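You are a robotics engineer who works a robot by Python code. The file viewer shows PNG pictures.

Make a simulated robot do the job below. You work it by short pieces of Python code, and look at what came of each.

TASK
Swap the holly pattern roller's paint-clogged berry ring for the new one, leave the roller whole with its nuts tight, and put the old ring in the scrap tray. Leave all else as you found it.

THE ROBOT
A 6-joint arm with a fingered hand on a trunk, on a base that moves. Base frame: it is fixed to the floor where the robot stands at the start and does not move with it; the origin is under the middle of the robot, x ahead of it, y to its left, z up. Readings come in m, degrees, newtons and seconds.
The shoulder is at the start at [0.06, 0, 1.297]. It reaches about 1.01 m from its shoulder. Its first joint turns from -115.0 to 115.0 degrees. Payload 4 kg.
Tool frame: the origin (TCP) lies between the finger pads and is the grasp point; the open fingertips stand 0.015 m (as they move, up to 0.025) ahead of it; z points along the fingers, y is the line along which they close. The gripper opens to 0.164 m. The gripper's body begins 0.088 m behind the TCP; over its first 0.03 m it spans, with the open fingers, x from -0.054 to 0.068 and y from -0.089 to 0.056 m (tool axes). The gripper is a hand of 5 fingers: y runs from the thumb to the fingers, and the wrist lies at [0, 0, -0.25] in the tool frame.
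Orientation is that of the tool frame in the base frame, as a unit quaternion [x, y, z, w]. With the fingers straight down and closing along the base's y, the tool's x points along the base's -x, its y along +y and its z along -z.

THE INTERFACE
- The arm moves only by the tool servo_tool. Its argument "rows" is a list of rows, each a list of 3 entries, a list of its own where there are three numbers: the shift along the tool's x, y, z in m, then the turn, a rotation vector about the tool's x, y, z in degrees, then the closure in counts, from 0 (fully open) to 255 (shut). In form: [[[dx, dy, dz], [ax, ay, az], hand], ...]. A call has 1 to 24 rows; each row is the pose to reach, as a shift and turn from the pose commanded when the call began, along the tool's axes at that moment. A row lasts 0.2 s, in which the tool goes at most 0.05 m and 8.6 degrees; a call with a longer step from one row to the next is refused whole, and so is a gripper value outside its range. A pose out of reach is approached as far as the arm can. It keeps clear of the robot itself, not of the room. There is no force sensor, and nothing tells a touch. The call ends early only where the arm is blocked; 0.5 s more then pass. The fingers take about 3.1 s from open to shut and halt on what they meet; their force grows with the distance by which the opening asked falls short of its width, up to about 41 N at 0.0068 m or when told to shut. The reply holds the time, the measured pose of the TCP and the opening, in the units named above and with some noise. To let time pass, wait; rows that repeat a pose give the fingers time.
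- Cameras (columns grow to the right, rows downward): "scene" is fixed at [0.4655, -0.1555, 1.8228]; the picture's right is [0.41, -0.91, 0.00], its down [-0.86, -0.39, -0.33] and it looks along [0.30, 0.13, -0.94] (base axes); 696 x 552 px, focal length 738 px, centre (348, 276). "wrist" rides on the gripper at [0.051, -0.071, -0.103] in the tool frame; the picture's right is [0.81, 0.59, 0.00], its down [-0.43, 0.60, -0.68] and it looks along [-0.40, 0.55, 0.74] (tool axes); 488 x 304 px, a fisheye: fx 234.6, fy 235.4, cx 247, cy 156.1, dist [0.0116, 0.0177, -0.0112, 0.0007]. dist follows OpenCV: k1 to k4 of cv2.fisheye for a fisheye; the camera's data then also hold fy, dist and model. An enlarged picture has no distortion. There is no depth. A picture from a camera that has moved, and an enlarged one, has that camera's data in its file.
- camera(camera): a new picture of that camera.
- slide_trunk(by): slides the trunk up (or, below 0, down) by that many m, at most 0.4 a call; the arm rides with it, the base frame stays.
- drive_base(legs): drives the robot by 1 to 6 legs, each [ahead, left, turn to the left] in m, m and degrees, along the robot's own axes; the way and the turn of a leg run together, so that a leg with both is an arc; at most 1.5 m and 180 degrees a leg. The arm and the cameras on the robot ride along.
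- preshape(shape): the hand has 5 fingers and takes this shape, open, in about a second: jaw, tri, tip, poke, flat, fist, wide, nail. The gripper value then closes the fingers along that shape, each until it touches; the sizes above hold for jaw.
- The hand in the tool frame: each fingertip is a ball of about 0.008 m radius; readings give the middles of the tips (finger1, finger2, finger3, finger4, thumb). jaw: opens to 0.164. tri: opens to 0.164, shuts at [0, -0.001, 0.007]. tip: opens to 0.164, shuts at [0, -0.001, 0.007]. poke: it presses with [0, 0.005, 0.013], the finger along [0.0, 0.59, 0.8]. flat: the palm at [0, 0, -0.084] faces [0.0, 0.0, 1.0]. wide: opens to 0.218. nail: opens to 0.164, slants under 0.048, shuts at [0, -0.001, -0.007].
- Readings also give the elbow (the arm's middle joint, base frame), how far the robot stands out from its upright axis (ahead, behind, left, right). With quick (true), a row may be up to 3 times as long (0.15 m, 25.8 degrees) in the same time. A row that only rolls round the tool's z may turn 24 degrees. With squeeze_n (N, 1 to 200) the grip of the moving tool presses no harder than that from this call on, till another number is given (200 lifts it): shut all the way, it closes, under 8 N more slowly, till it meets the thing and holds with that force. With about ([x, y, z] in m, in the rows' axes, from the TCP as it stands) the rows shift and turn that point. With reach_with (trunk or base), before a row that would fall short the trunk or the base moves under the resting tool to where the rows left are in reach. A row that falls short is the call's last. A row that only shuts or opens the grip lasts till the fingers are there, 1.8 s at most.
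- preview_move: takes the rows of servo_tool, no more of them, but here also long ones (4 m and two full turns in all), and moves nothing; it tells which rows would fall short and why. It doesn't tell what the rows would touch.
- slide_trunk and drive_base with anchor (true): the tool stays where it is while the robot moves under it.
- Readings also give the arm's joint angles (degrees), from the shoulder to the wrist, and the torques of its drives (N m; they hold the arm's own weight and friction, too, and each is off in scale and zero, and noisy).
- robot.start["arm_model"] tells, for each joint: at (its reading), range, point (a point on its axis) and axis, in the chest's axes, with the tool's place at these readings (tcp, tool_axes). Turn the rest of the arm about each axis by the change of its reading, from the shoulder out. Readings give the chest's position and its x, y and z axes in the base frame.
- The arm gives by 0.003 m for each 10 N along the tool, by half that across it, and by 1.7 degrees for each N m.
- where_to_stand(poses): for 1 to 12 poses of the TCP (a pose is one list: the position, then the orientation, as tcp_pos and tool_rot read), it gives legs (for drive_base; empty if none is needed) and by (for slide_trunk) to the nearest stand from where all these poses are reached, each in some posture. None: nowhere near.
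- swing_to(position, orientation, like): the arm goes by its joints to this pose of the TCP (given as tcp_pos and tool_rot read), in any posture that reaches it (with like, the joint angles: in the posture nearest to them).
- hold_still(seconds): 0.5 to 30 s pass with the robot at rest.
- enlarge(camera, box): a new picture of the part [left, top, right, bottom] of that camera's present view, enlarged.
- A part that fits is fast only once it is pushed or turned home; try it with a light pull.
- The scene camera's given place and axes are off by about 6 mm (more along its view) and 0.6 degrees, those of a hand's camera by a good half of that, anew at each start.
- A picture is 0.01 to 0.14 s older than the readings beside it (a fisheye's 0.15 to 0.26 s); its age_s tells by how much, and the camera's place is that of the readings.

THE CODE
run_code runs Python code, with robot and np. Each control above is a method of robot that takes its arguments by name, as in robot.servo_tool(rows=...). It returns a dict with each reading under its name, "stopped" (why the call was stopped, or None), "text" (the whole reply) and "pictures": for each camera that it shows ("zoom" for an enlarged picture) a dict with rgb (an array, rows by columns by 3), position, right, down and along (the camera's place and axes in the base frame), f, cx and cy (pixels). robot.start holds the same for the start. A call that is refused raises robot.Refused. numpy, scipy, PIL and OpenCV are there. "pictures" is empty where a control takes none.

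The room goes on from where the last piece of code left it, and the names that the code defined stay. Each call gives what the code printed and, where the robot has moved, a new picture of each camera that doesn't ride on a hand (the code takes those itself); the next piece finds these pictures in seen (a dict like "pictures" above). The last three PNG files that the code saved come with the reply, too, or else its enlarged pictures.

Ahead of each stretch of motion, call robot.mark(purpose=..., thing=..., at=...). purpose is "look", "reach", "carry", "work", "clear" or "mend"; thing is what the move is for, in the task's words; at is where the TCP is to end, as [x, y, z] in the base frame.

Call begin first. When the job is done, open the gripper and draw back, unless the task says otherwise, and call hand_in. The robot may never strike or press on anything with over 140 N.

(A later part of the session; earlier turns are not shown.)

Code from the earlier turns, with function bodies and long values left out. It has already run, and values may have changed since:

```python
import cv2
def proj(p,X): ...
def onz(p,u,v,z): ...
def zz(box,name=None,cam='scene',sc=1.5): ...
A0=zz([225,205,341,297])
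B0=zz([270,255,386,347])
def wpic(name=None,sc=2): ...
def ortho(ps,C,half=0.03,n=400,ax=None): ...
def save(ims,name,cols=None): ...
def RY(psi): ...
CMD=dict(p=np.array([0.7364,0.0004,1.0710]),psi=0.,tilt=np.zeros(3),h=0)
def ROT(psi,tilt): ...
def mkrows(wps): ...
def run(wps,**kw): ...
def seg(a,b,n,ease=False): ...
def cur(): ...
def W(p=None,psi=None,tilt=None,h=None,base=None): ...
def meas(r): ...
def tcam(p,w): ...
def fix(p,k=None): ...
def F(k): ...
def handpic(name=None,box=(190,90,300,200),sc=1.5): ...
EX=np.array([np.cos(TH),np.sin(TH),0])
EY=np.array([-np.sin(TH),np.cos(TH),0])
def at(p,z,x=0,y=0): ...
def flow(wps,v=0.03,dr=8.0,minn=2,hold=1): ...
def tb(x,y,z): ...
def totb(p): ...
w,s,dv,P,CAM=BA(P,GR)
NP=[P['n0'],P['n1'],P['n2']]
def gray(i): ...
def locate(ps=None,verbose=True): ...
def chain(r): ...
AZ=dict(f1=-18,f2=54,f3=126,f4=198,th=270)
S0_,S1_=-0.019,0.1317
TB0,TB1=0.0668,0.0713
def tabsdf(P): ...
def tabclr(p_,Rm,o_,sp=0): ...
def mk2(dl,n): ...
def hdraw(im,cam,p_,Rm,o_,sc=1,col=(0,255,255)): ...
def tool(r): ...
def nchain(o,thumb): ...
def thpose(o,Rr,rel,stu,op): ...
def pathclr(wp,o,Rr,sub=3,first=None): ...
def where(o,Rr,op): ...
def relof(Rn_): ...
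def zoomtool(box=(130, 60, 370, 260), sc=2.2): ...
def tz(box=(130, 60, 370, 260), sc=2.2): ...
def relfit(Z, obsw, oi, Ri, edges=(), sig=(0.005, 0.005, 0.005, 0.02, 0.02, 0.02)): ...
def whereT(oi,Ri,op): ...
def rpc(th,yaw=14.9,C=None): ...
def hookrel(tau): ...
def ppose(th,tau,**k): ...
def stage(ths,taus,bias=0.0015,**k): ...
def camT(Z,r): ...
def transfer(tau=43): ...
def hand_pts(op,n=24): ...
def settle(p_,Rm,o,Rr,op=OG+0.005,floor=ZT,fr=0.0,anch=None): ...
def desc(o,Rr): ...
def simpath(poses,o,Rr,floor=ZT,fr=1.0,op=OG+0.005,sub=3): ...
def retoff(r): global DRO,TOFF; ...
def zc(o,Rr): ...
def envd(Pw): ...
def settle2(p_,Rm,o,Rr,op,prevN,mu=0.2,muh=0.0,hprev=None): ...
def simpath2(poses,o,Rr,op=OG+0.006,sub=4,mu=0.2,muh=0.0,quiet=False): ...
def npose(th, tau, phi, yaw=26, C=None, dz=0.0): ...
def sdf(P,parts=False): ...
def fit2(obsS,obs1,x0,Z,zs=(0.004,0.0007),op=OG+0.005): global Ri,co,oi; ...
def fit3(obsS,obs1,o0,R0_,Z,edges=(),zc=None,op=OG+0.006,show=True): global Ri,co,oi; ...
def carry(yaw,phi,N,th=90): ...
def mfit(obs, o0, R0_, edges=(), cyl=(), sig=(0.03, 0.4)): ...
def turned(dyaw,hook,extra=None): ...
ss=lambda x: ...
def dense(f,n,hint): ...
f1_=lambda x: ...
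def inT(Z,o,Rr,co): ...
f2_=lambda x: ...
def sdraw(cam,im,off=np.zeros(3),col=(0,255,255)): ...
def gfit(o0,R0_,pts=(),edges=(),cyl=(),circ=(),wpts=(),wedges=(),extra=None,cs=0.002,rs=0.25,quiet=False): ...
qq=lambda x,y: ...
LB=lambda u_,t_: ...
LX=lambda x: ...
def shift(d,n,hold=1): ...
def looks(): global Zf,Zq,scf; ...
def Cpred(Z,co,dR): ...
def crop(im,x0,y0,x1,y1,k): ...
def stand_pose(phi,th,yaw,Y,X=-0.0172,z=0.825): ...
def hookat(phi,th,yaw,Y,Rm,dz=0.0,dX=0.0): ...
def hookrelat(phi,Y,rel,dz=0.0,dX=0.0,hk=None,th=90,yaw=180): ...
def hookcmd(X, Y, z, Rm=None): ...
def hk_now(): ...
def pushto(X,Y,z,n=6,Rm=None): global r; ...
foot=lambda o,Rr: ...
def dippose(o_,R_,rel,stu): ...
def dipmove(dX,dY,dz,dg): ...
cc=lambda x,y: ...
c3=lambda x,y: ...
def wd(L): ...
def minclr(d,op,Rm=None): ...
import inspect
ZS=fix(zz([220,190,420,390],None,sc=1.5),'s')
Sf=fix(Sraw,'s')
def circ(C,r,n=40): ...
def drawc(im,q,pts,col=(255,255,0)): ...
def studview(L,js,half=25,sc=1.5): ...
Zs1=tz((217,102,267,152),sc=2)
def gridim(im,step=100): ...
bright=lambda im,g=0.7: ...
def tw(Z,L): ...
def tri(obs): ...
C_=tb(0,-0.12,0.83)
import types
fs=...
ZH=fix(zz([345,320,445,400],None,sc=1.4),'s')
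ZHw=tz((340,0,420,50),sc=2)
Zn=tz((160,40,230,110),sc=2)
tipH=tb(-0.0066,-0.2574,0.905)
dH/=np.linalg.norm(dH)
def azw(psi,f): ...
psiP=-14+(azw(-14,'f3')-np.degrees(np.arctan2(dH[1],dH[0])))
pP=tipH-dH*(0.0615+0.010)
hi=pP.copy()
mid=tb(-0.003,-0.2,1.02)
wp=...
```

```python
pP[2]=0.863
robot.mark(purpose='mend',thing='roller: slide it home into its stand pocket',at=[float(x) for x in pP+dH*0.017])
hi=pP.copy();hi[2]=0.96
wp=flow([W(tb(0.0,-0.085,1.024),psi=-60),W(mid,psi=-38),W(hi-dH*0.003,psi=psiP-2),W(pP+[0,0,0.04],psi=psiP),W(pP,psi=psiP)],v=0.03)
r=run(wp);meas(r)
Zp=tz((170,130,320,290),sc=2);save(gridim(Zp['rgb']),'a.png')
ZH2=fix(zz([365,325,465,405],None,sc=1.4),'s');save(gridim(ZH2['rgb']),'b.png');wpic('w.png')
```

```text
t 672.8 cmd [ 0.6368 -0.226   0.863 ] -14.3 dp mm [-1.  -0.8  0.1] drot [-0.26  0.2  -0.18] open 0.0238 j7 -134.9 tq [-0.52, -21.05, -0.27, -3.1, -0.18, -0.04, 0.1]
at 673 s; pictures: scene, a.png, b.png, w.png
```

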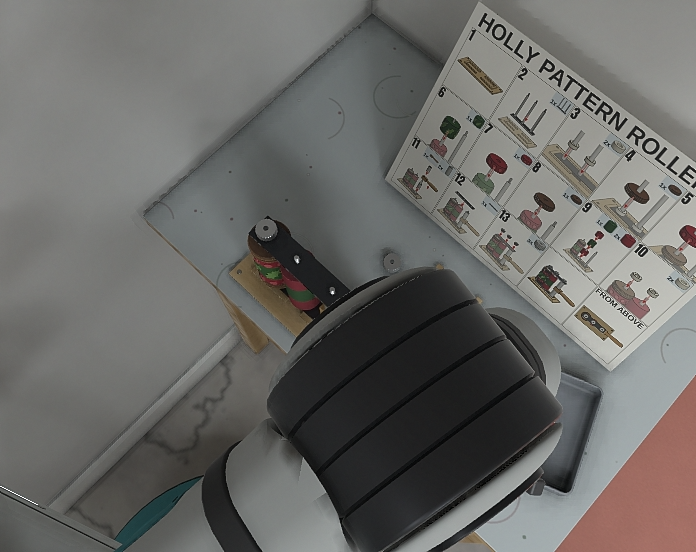

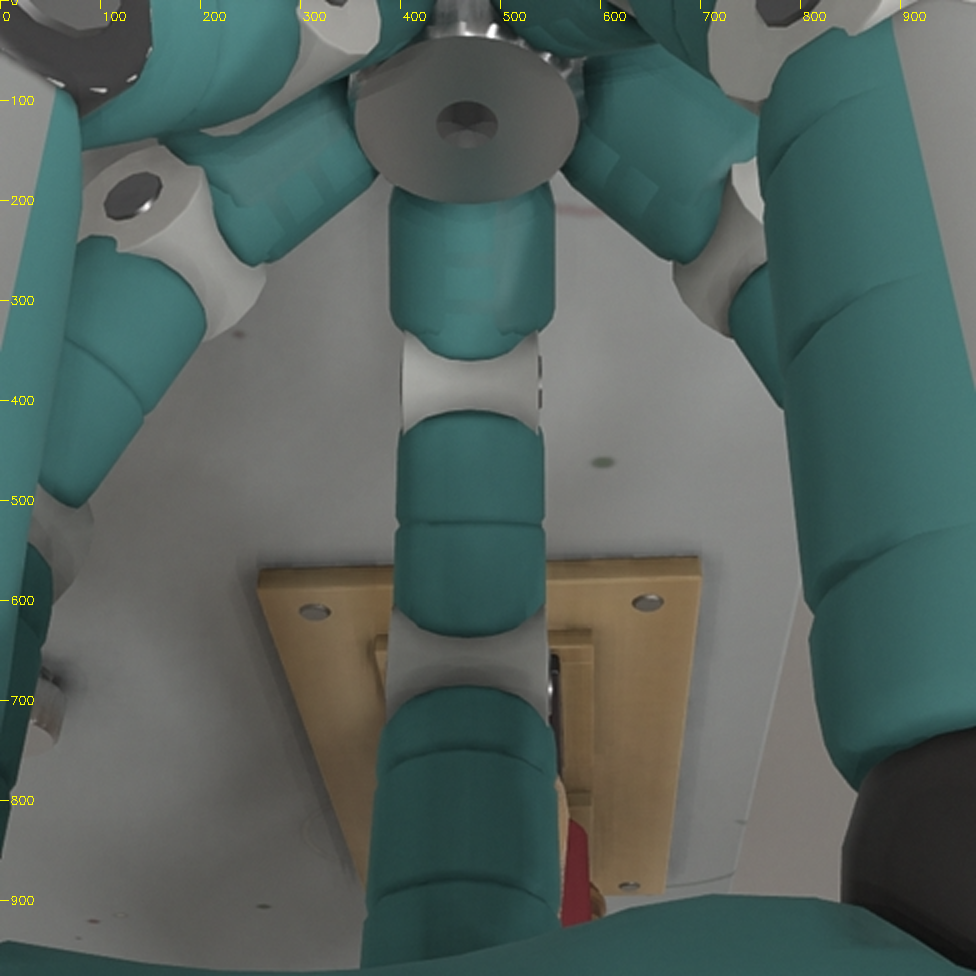

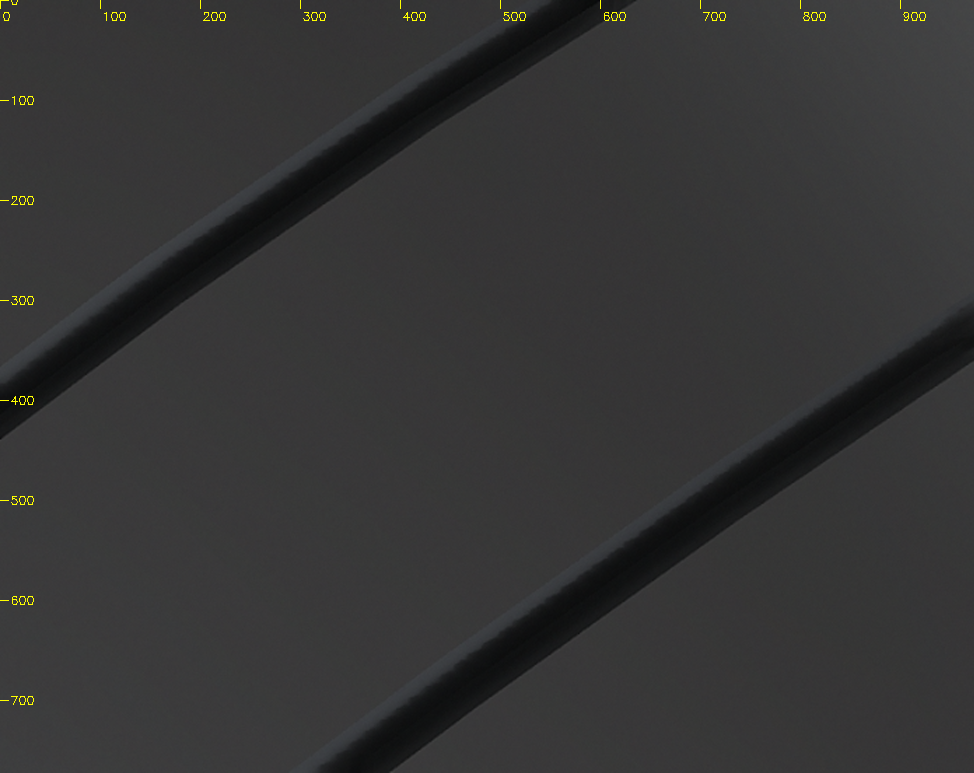

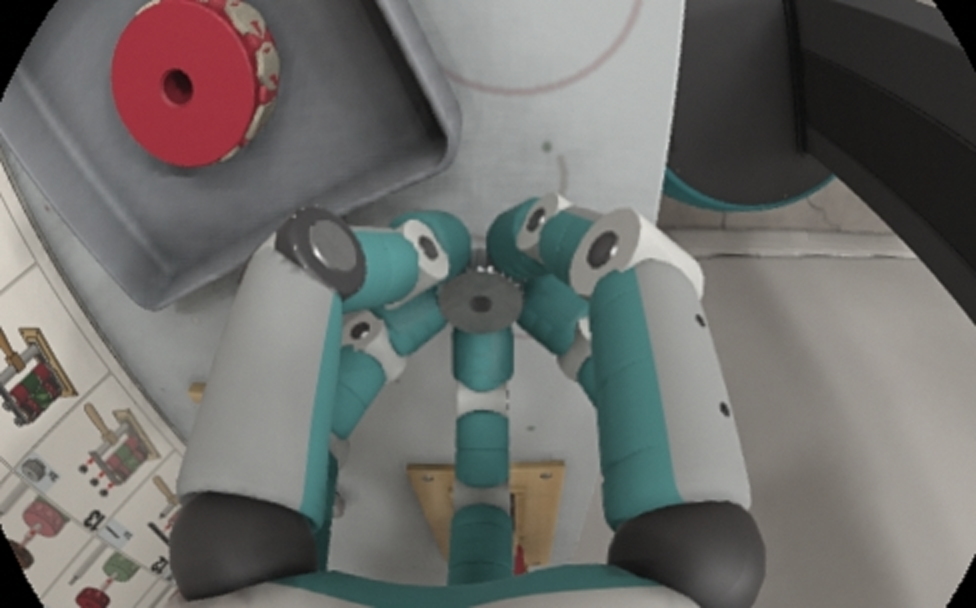

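```python
def topview():
    p=fix(zz([250,212,360,300],None,sc=1),'s');return p
def track(p,ref):
    out=[]
    for X in [at(NP[0],0.9842),at(NP[1],0.9765),at(NP[2],0.9765)]:
        a=gray(ortho(ref,X,0.007,140));b=gray(ortho(p,X,0.017,340))
        m=cv2.matchTemplate(b,a,cv2.TM_CCOEFF_NORMED);j,i=np.unravel_index(m.argmax(),m.shape);out.append((round(-(j-100)*0.1,1),round(-(i-100)*0.1,1),round(float(m.max()),2)))
    return out
TV0=topview();print('before',track(TV0,ZS))
r=run(seg(cur(),W(pP+dH*0.008),2)+seg(W(pP+dH*0.008),W(pP+dH*0.014),4)+[W(pP+dH*0.014)]);meas(r)
TV=topview();print(track(TV,TV0),r['fingertips'])
Zp=tz((215,205,285,295),sc=1.6);save(gridim(Zp['rgb']),'a.png')
```

```text
before [(np.float64(0.0), np.float64(-0.1), 0.99), (np.float64(0.1), np.float64(0.2), 0.97), (np.float64(0.0), np.float64(0.1), 0.97)]
t 674.2 cmd [ 0.642 -0.213  0.863] -14.3 dp mm [ 1.  -1.5 -0.5] drot [-0.26  0.2  -0.18] open 0.0239 j7 -133.3 tq [-0.36, -20.5, -0.09, -3.3, -0.06, 0.1, 0.04]
[(np.float64(0.0), np.float64(0.0), 1.0), (np.float64(0.0), np.float64(0.0), 1.0), (np.float64(-6.1), np.float64(5.2), 0.38)] [[0.0177, -0.006, 0.005], [0.0111, 0.0142, 0.0057], [-0.0107, 0.0146, 0.0059], [-0.0161, -0.0063, 0.006], [0.0, -0.0175, 0.0058]]
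at 674 s; pictures: scene, a.png
```

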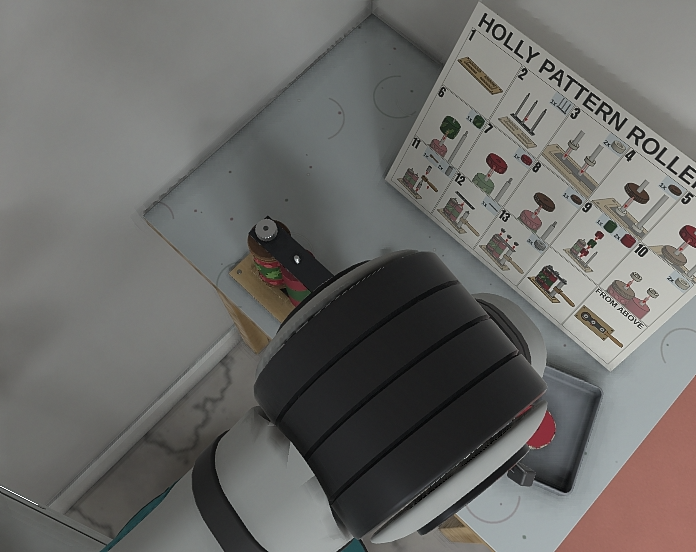

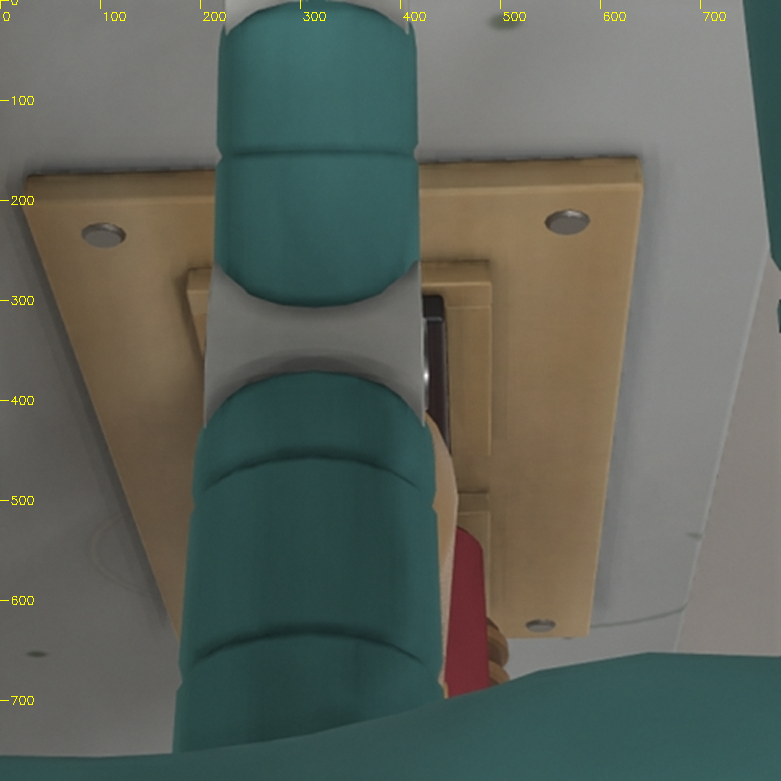

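```python
r=run(seg(cur(),W(pP+dH*0.018),4)+[W(pP+dH*0.018)]);meas(r)
TV=topview();print(track(TV,TV0)[:2],r['fingertips'])
Zp=tz((215,205,285,295),sc=1.6);save(gridim(Zp['rgb']),'a.png')
```

```text
t 675.7 cmd [ 0.6435 -0.2093  0.863 ] -14.3 dp mm [-1.4 -2.3 -0.7] drot [-0.47  0.06  0.04] open 0.0245 j7 -133.7 tq [-1.45, -20.41, -0.14, -2.82, 0.01, 0.08, -0.01]
[(np.float64(0.1), np.float64(3.4), 1.0), (np.float64(0.1), np.float64(3.4), 0.99)] [[0.0187, -0.0058, 0.0061], [0.0111, 0.0142, 0.0057], [-0.0107, 0.014, 0.0047], [-0.0161, -0.0063, 0.006], [0.0001, -0.0184, 0.0043]]
at 676 s; pictures: scene, a.png
```

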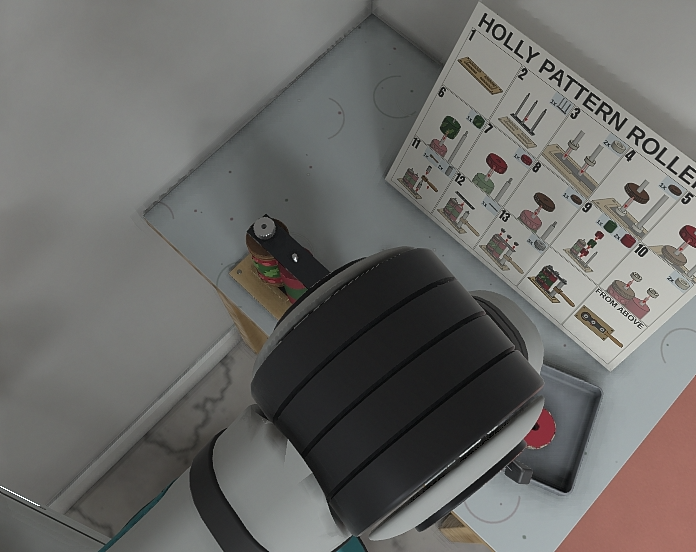

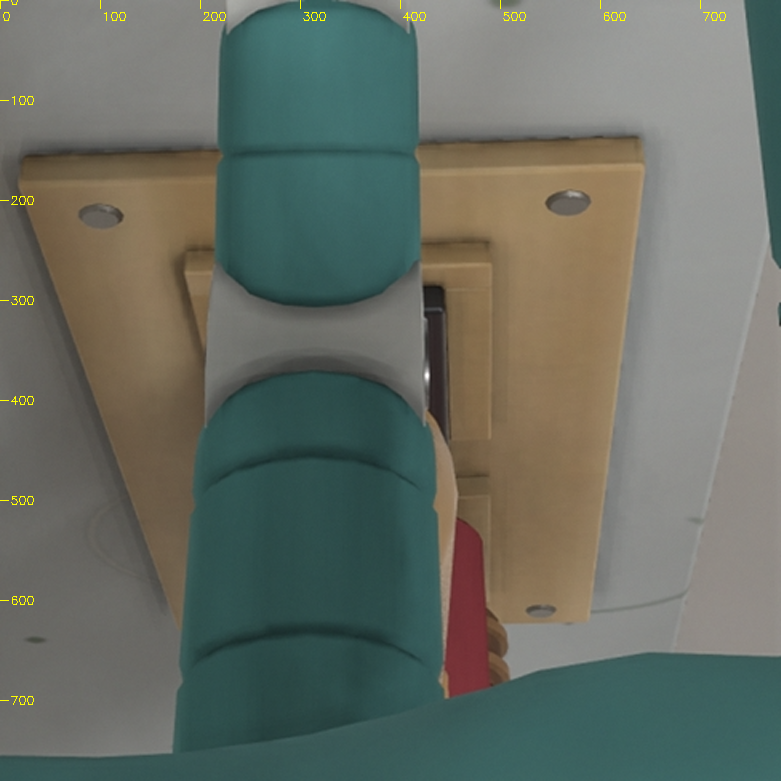

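```python
r=run(seg(cur(),W(pP+dH*0.0213),4)+[W(pP+dH*0.0213)]);meas(r)
TV=topview();print(track(TV,TV0)[:2],r['fingertips'])
Zp=tz((215,205,285,295),sc=1.6);save(gridim(Zp['rgb']),'a.png')
```

```text
t 677.0 cmd [ 0.6447 -0.2062  0.863 ] -14.3 dp mm [ 0.1 -0.4  1. ] drot [-0.34 -0.04 -0.07] open 0.0223 j7 -133.3 tq [-1.74, -19.97, -0.26, -2.83, 0.08, 0.12, 0.03]
[(np.float64(0.2), np.float64(1.9), 1.0), (np.float64(-0.1), np.float64(1.9), 0.99)] [[0.0145, -0.0048, 0.0039], [0.0086, 0.011, 0.0039], [-0.0084, 0.0118, 0.0035], [-0.0147, -0.0052, 0.0041], [-0.0001, -0.0154, 0.0051]]
at 677 s; pictures: scene, a.png
```

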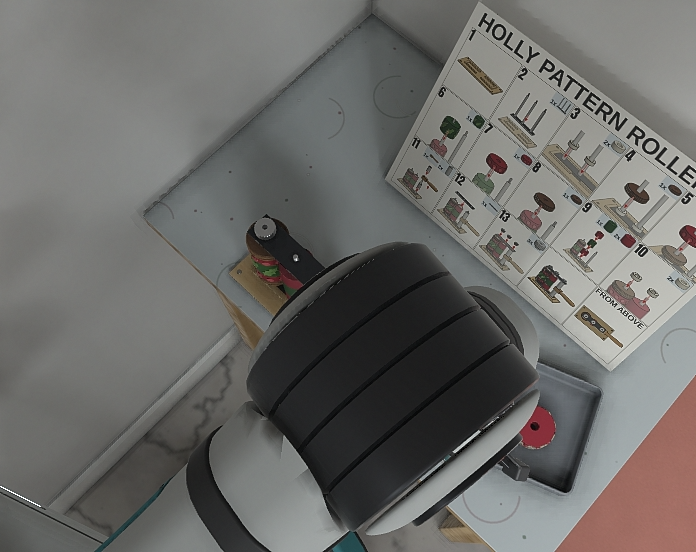

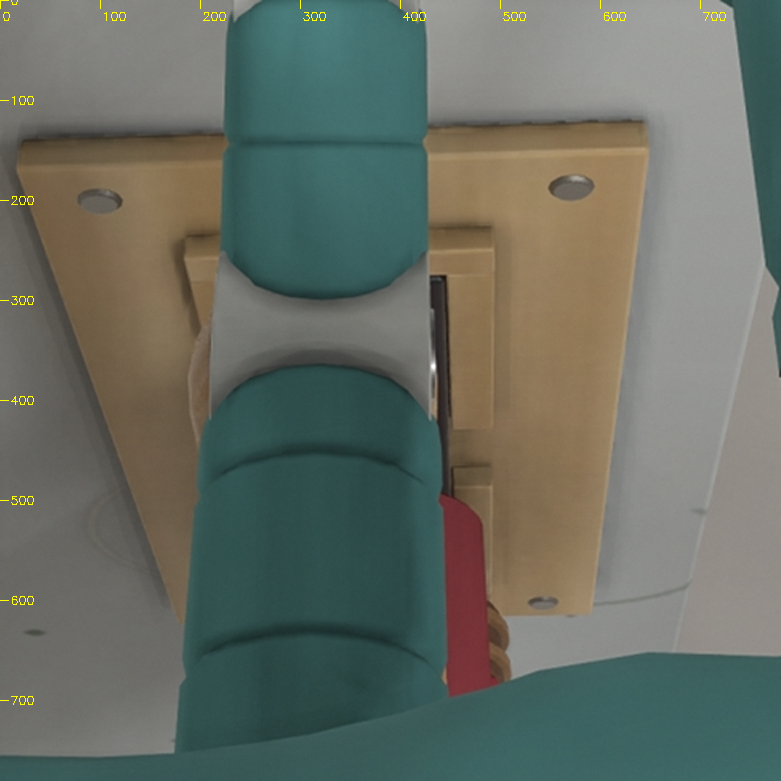

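```python
wpic('w.png');H=handpic('h.png',box=(170,60,320,210),sc=1.5)
```

```text
at 677 s; pictures: w.png, h.png
```

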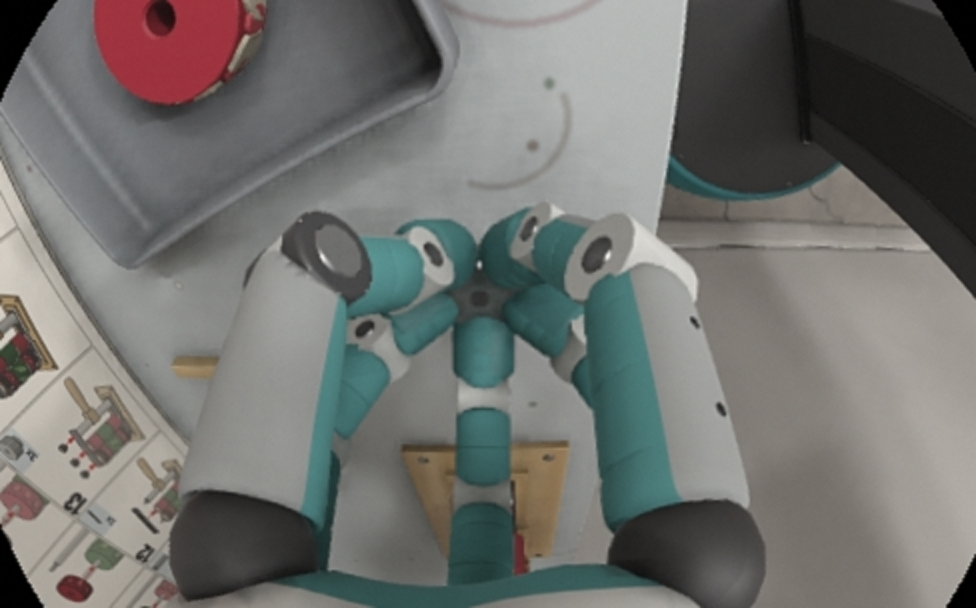

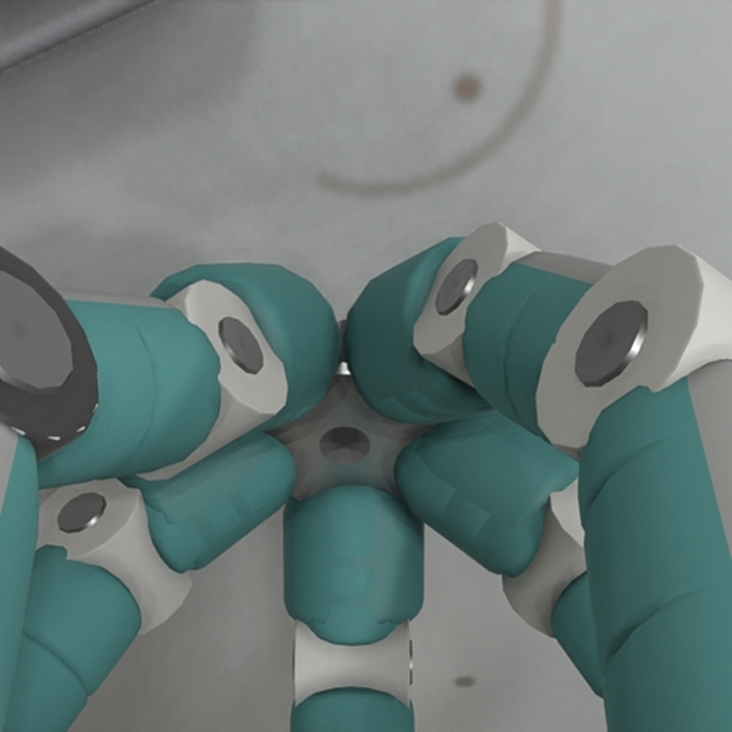

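```python
Zn=tz((215,124,265,174),sc=2);save(gridim(bright(Zn['rgb'])),'a.png');print(Zn['f'],Zs1['f'],H['f'])
print(np.linalg.norm(onz(Zs1,386,893,0.0022)-onz(Zs1,565,893,0.0022)))
```

```text
3640.8 3640.8 1045.35
0.006925387651494518
at 677 s; pictures: a.png
```

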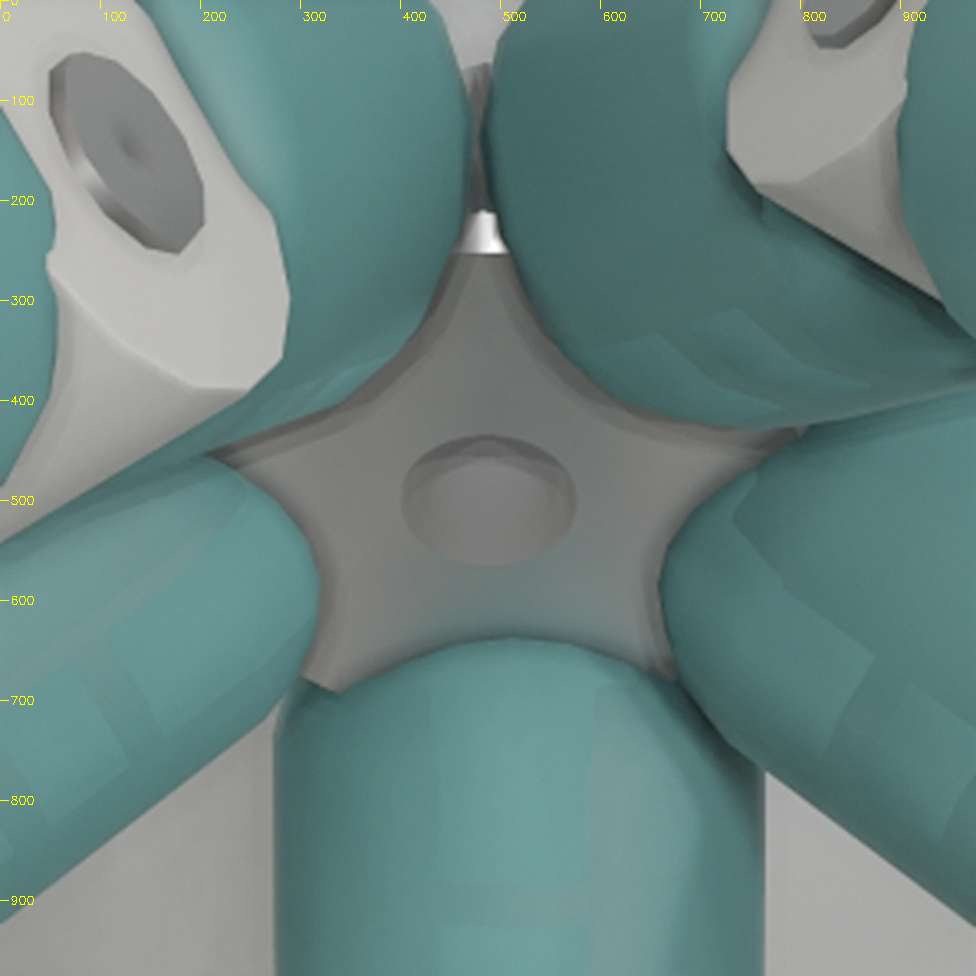

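```python
r=run(shift(-dH*0.012,3));meas(r);print(r['fingertips'])
TV=topview();print(track(TV,TV0)[:2])
Zn=tz((215,124,265,174),sc=2);save(gridim(bright(Zn['rgb'])),'a.png');wpic('w.png')
```

```text
t 678.1 cmd [ 0.6402 -0.2174  0.863 ] -14.3 dp mm [-0.  -0.9 -0.4] drot [-0.14  0.21 -0.07] open 0.0223 j7 -133.7 tq [-0.59, -20.63, -0.05, -3.13, -0.25, -0.05, 0.1]
[[0.0144, -0.0046, 0.0044], [0.0086, 0.011, 0.0039], [-0.0084, 0.0118, 0.0035], [-0.0147, -0.0052, 0.0041], [0.0, -0.0159, 0.0053]]
[(np.float64(0.2), np.float64(1.9), 1.0), (np.float64(-0.1), np.float64(1.9), 0.99)]
at 678 s; pictures: scene, a.png, w.png
```

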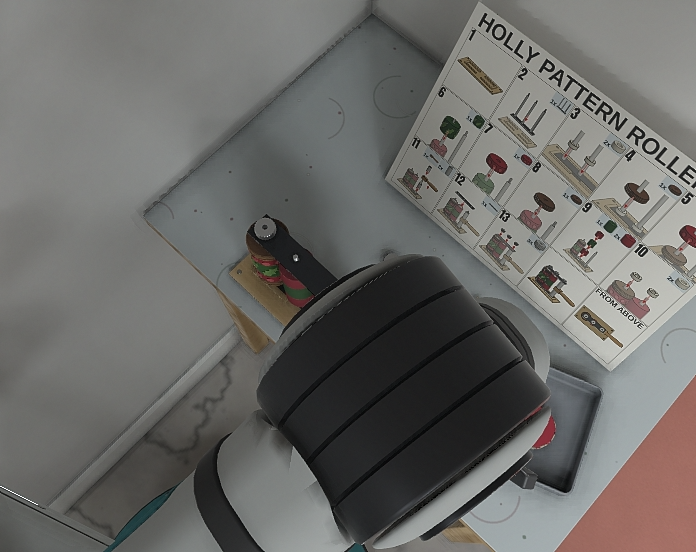

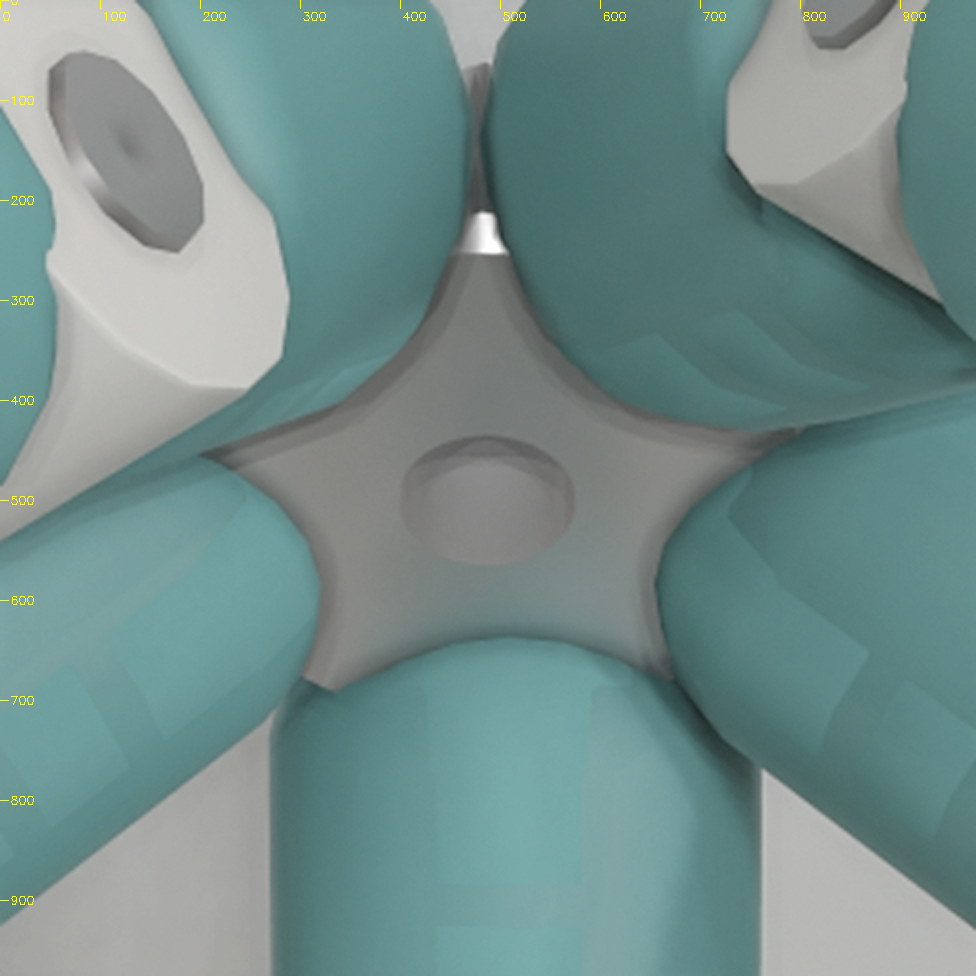

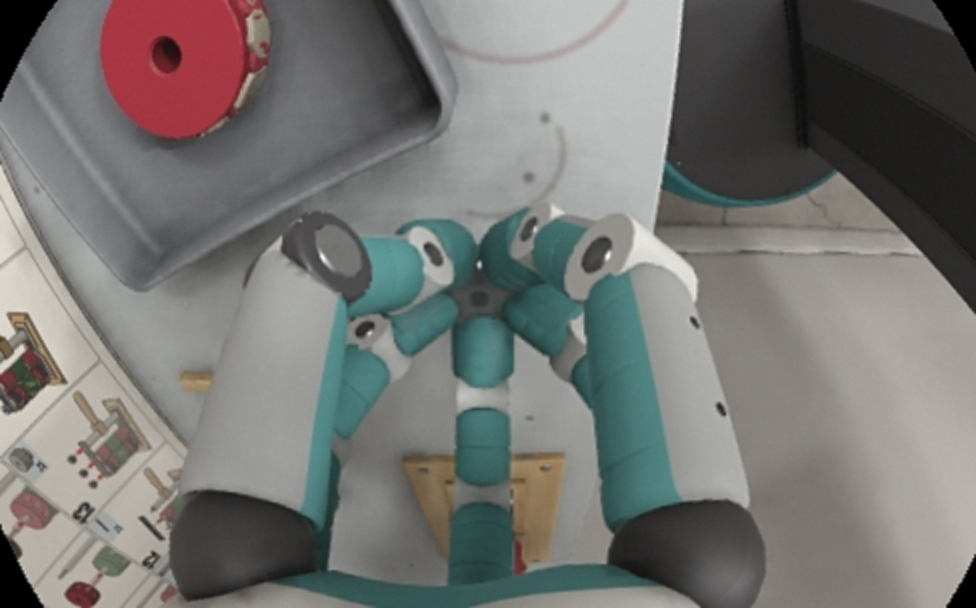

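```python
NQ=[at(NP[0],0.9842,-0.0001,0.0004),at(NP[1],0.9842,0.0002,0.0007),at(NP[2],0.9842,0.0004,0.0006)]
t1=np.array([NQ[1][0]+0.0002,NQ[1][1]+0.001,1.015])
robot.mark(purpose='carry',thing='nut 1 onto the middle post',at=[float(t1[0]),float(t1[1]),0.992])
c=CMD['p'].copy()
wp=flow([W(c+[0,0,0.04]),W(c+[0,0,0.095],psi=psiP-2),W(tb(0.004,-0.22,1.02),psi=-36),W(tb(0.001,-0.10,1.028),psi=-60),W(t1,psi=-68)],v=0.027)
print(len(wp))
r=run(wp);meas(r);print(r['fingertips'])
L=locate();qs=studview(L,[1,2],sc=1.5)
Zn=tz((215,110,275,170),sc=2);save(gridim(bright(Zn['rgb'])),'a.png')
ZS4=fix(zz([300,270,400,380],None,sc=1.4),'s');save([ortho(fix(B0,'s'),C_,0.045,500),ortho(ZS4,C_,0.045,500)],'c.png')
```

```text
17
t 682.3 cmd [0.7374 0.0335 1.015 ] -68.0 dp mm [-0.  -0.6  0. ] drot [-0.16  0.03  0.02] open 0.0219 j7 -152.6 tq [-0.08, -19.46, -0.03, -5.91, -0.11, -0.13, 0.02]
[[0.0146, -0.0064, 0.0049], [0.0086, 0.011, 0.0039], [-0.0084, 0.0118, 0.0035], [-0.0147, -0.0052, 0.0041], [-0.0007, -0.0161, 0.0049]]
locate ['sBL', 'p2', 'p4'] cost 2.1 corr [0.288  2.0492 0.7458] [ 0.0607  0.0034 -0.0539] true-cmd [-0.2191  1.2004 -0.3689]
at 682 s; pictures: scene, s.png, a.png, c.png
```

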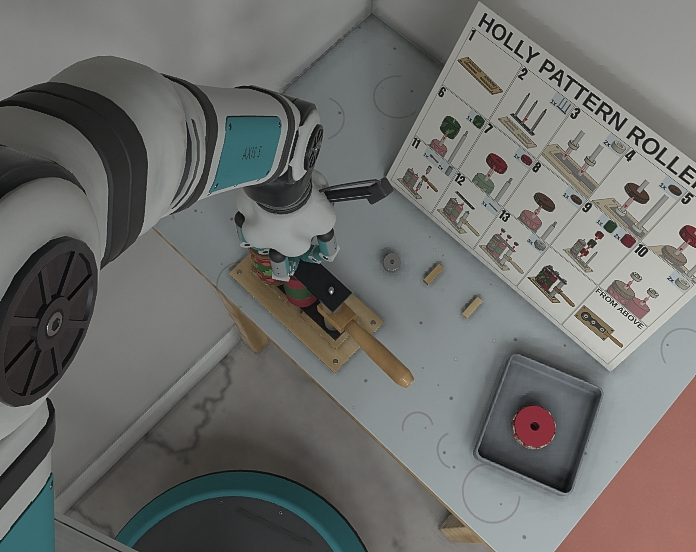

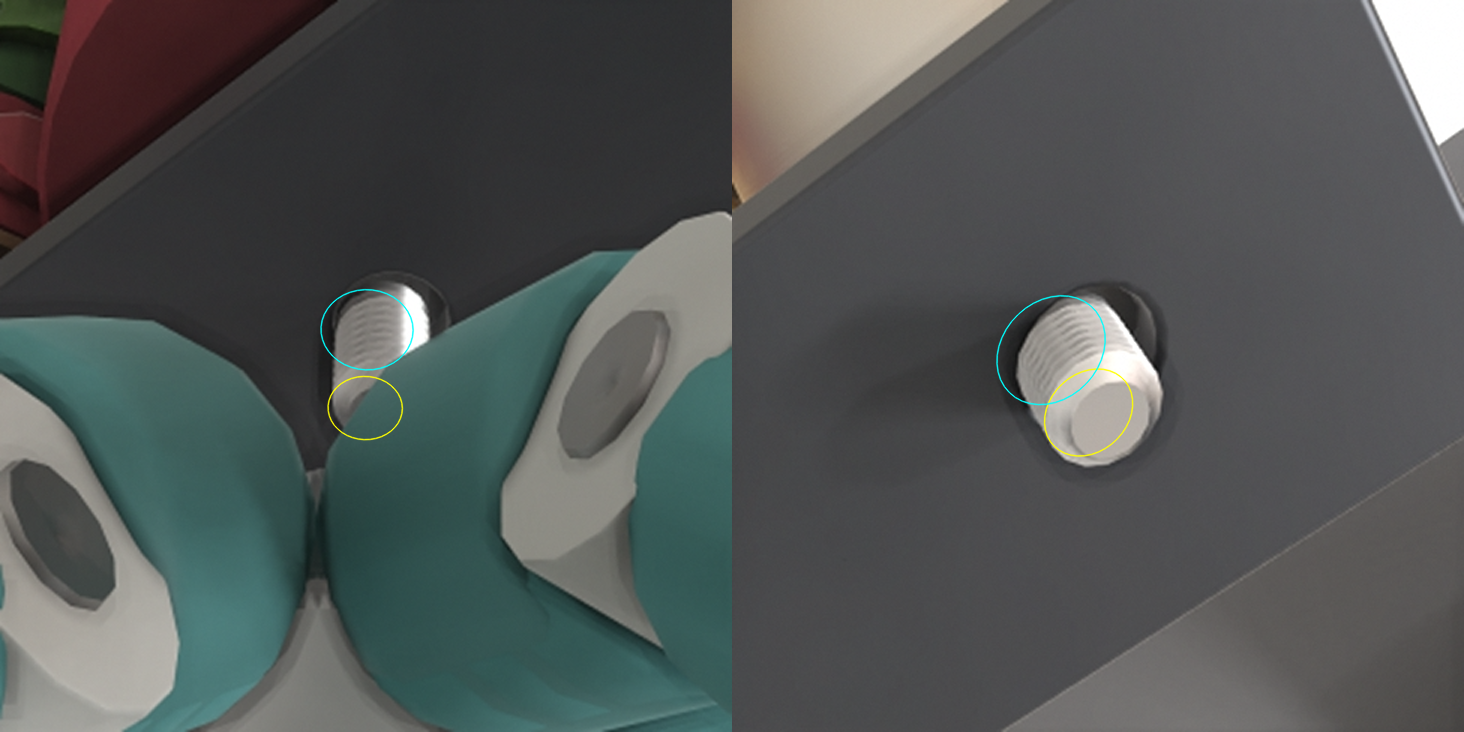

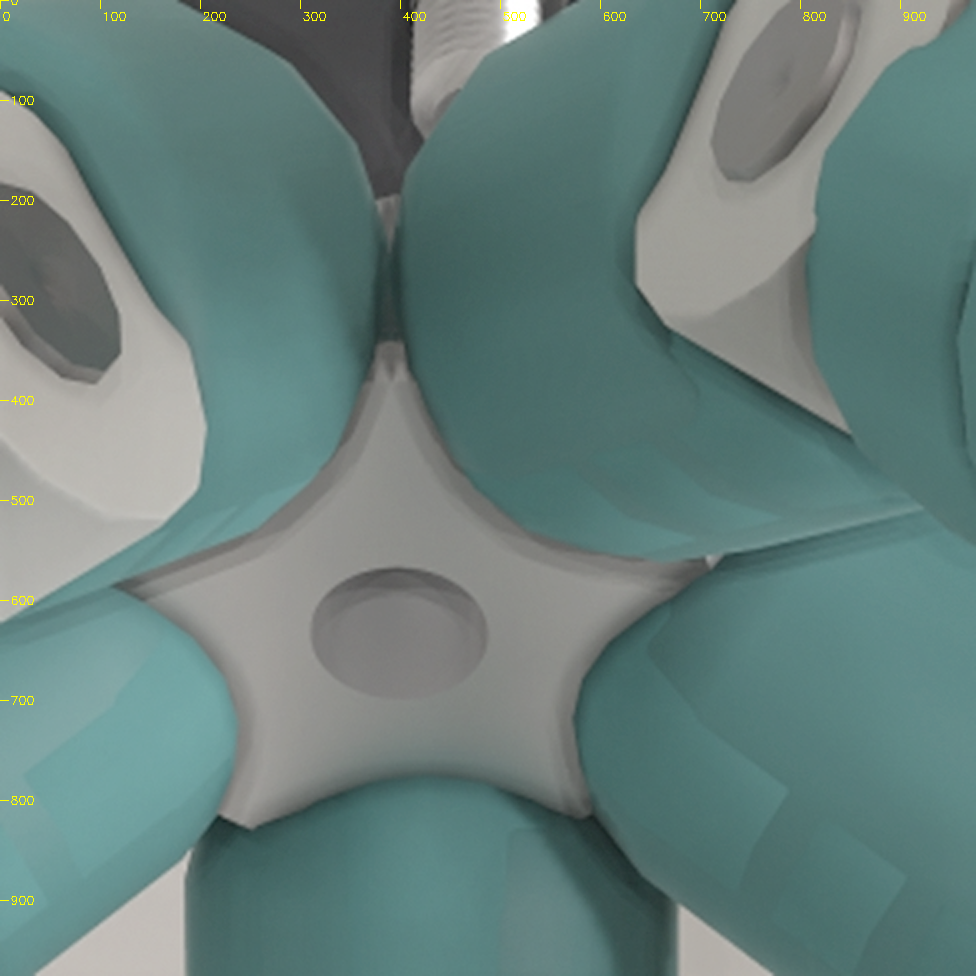

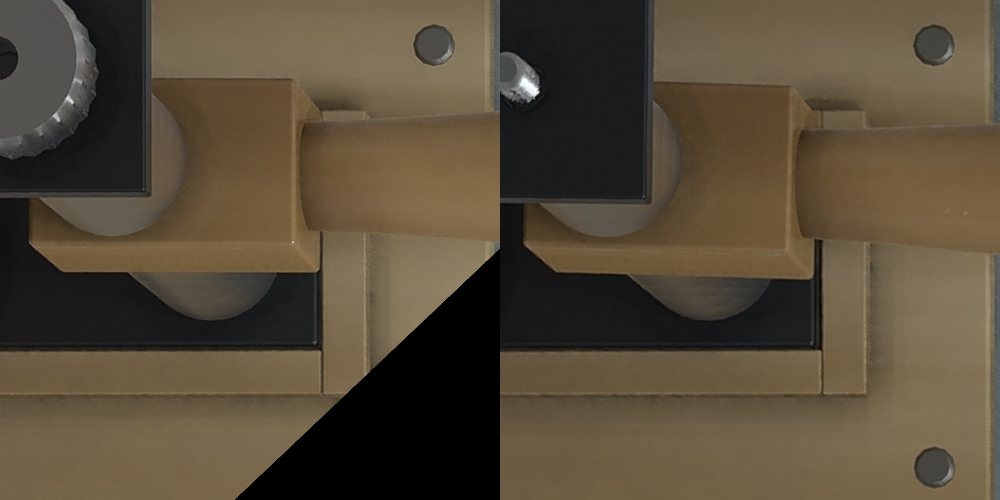

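```python
Rt=ROT(CMD['psi'],CMD['tilt']);f=lambda v:(np.array([Rt.apply(v)@EX,Rt.apply(v)@EY])*1000).round(1)
def intool(q,L):
    z=dict(q);z.update(position=L['R'].T@(q['position']-L['t']),right=L['R'].T@q['right'],down=L['R'].T@q['down'],along=L['R'].T@q['along']);return z
for dz in (0.037,0.038,0.039,0.040):
    a=onz(intool(qs[0],L),382,415,dz);b=onz(intool(qs[1],L),376,417,dz)
    print(dz,'s1',f(a),'s2',f(b),'dist %.1f'%(1000*np.linalg.norm(a-b)))
for zt in (0.003,0.004,0.005): print(zt,onz(Zn,399,633,zt)*1000,f(onz(Zn,399,633,zt)),np.linalg.norm(onz(Zn,311,633,zt)-onz(Zn,487,633,zt))*1000)
ZS3=fix(zz([290,265,380,337],None,sc=1.4),'s');save(gridim(bright(ZS3['rgb'])),'a.png')
```

```text
0.037 s1 [ 0.5 -3.2] s2 [  0.9 -63.4] dist 60.2
0.038 s1 [-0.  -2.8] s2 [  0.4 -63.4] dist 60.6
0.039 s1 [-0.5 -2.4] s2 [ -0.1 -63.4] dist 61.0
0.04 s1 [-1. -2.] s2 [ -0.6 -63.4] dist 61.4
0.003 [ 0.3115 -1.3467  3.    ] [ 1.3 -0.4] 6.768689301283929
0.004 [-0.2285 -0.6768  4.    ] [0.7 0.2] 6.832394688605172
0.005 [-0.7685 -0.0069  5.    ] [0.  0.8] 6.896100075926403
at 682 s; pictures: a.png
```

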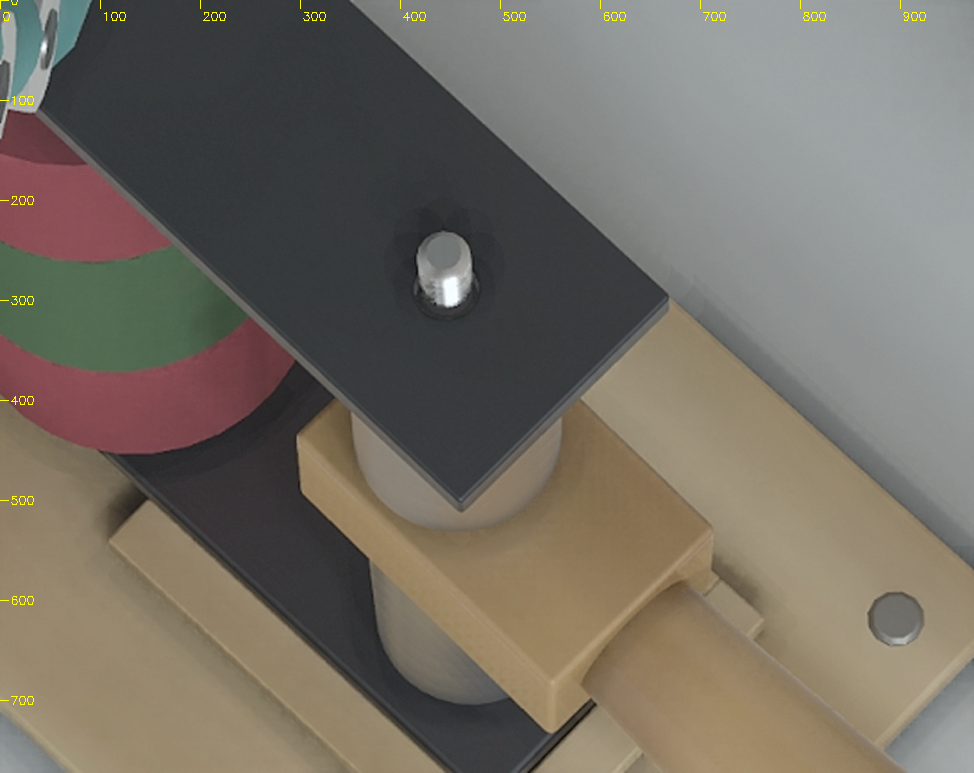

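```python
S2=onz(ZS3,444,250,0.9765);print('stud2 scene',totb(S2))
p_=CMD['p']-0.00035*EX-0.0033*EY;p_[2]=1.002
r=run(seg(cur(),W(p_),3,ease=True)+[W(p_)]);meas(r)
def pix2(X): return proj(tcam(wpic(),w),X)[0]
u,v=pix2(Rt.inv().apply(at(NQ[2],0.9765)-CMD['p']))
Zs2=tz((u-25,v-25,u+25,v+25),sc=2);save(gridim(bright(Zs2['rgb'])),'b.png');wpic('w.png')
```

```text
stud2 scene [ 0.0004 -0.1118  0.9765]
t 683.2 cmd [0.736  0.0305 1.002 ] -68.0 dp mm [-0.1 -0.9  0. ] drot [-0.16  0.03  0.02] open 0.0217 j7 -153.1 tq [-0.89, -18.99, -0.18, -5.72, -0.17, -0.13, 0.12]
at 683 s; pictures: scene, b.png, w.png
```

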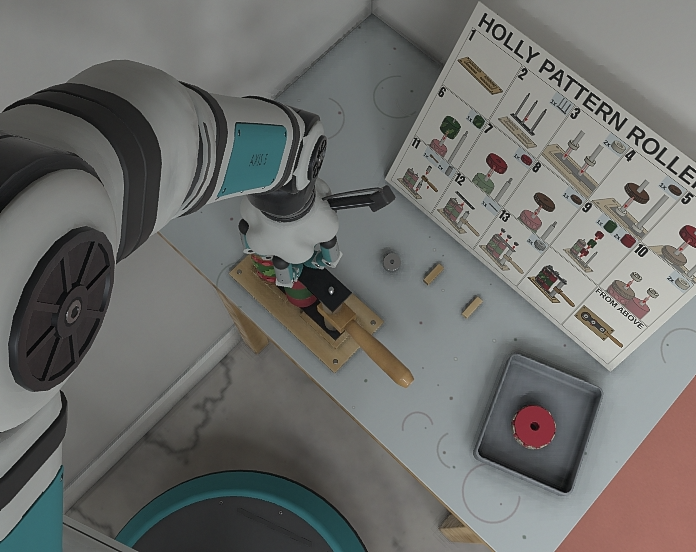

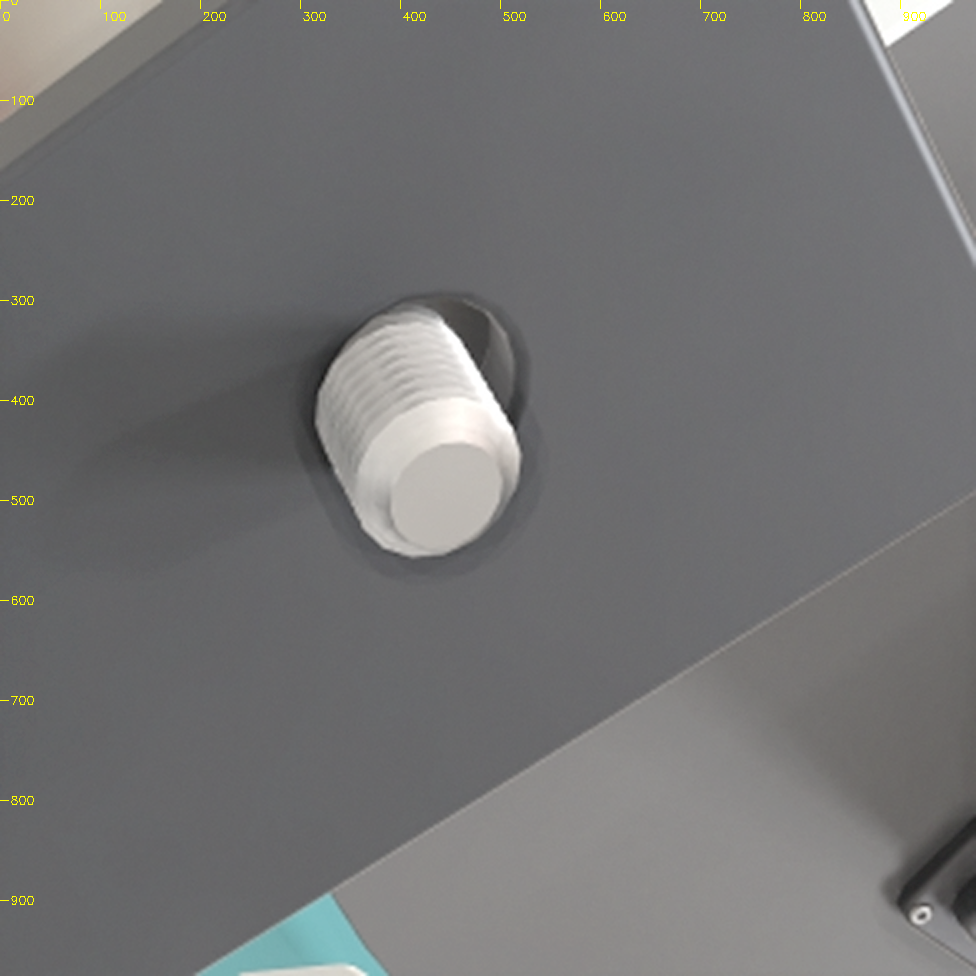

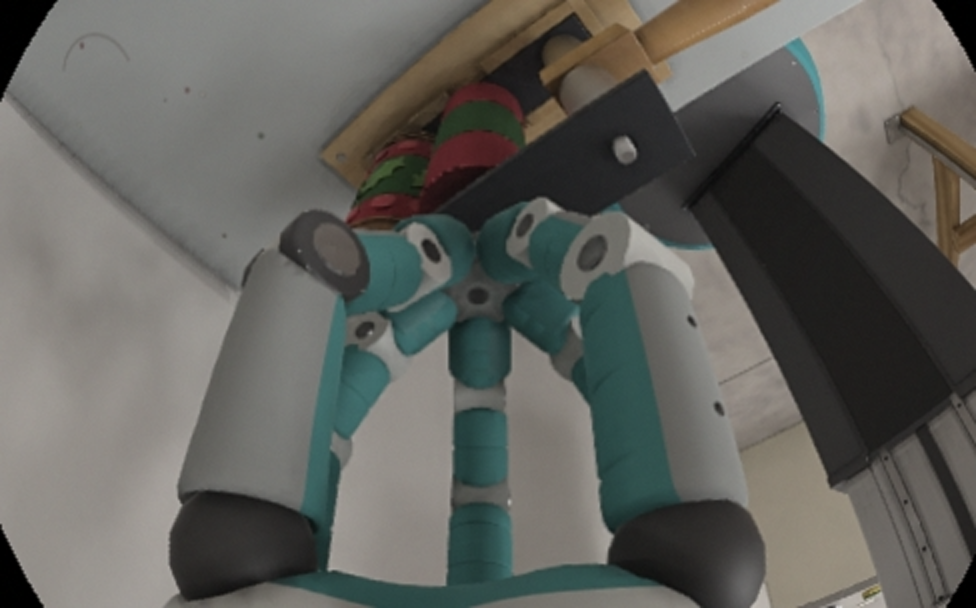

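```python
for dz in (0.024,0.0247,0.0255): print(dz,'s2',f(onz(Zs2,446,496,dz)),'-> s1',f(onz(Zs2,446,496,dz))+[-0.4,60.3])
Zn=tz((215,110,275,170),sc=2);save(gridim(bright(Zn['rgb'])),'a.png');print(r['fingertips'])
```

```text
0.024 s2 [  2.2 -58.4] -> s1 [1.8 1.9]
0.0247 s2 [  1.8 -58.4] -> s1 [1.4 1.9]
0.0255 s2 [  1.4 -58.4] -> s1 [1.  1.9]
[[0.0151, -0.0074, 0.0046], [0.0102, 0.0107, 0.0042], [-0.0092, 0.0115, 0.0045], [-0.0147, -0.0052, 0.0041], [0.0006, -0.0175, 0.0051]]
at 683 s; pictures: a.png
```

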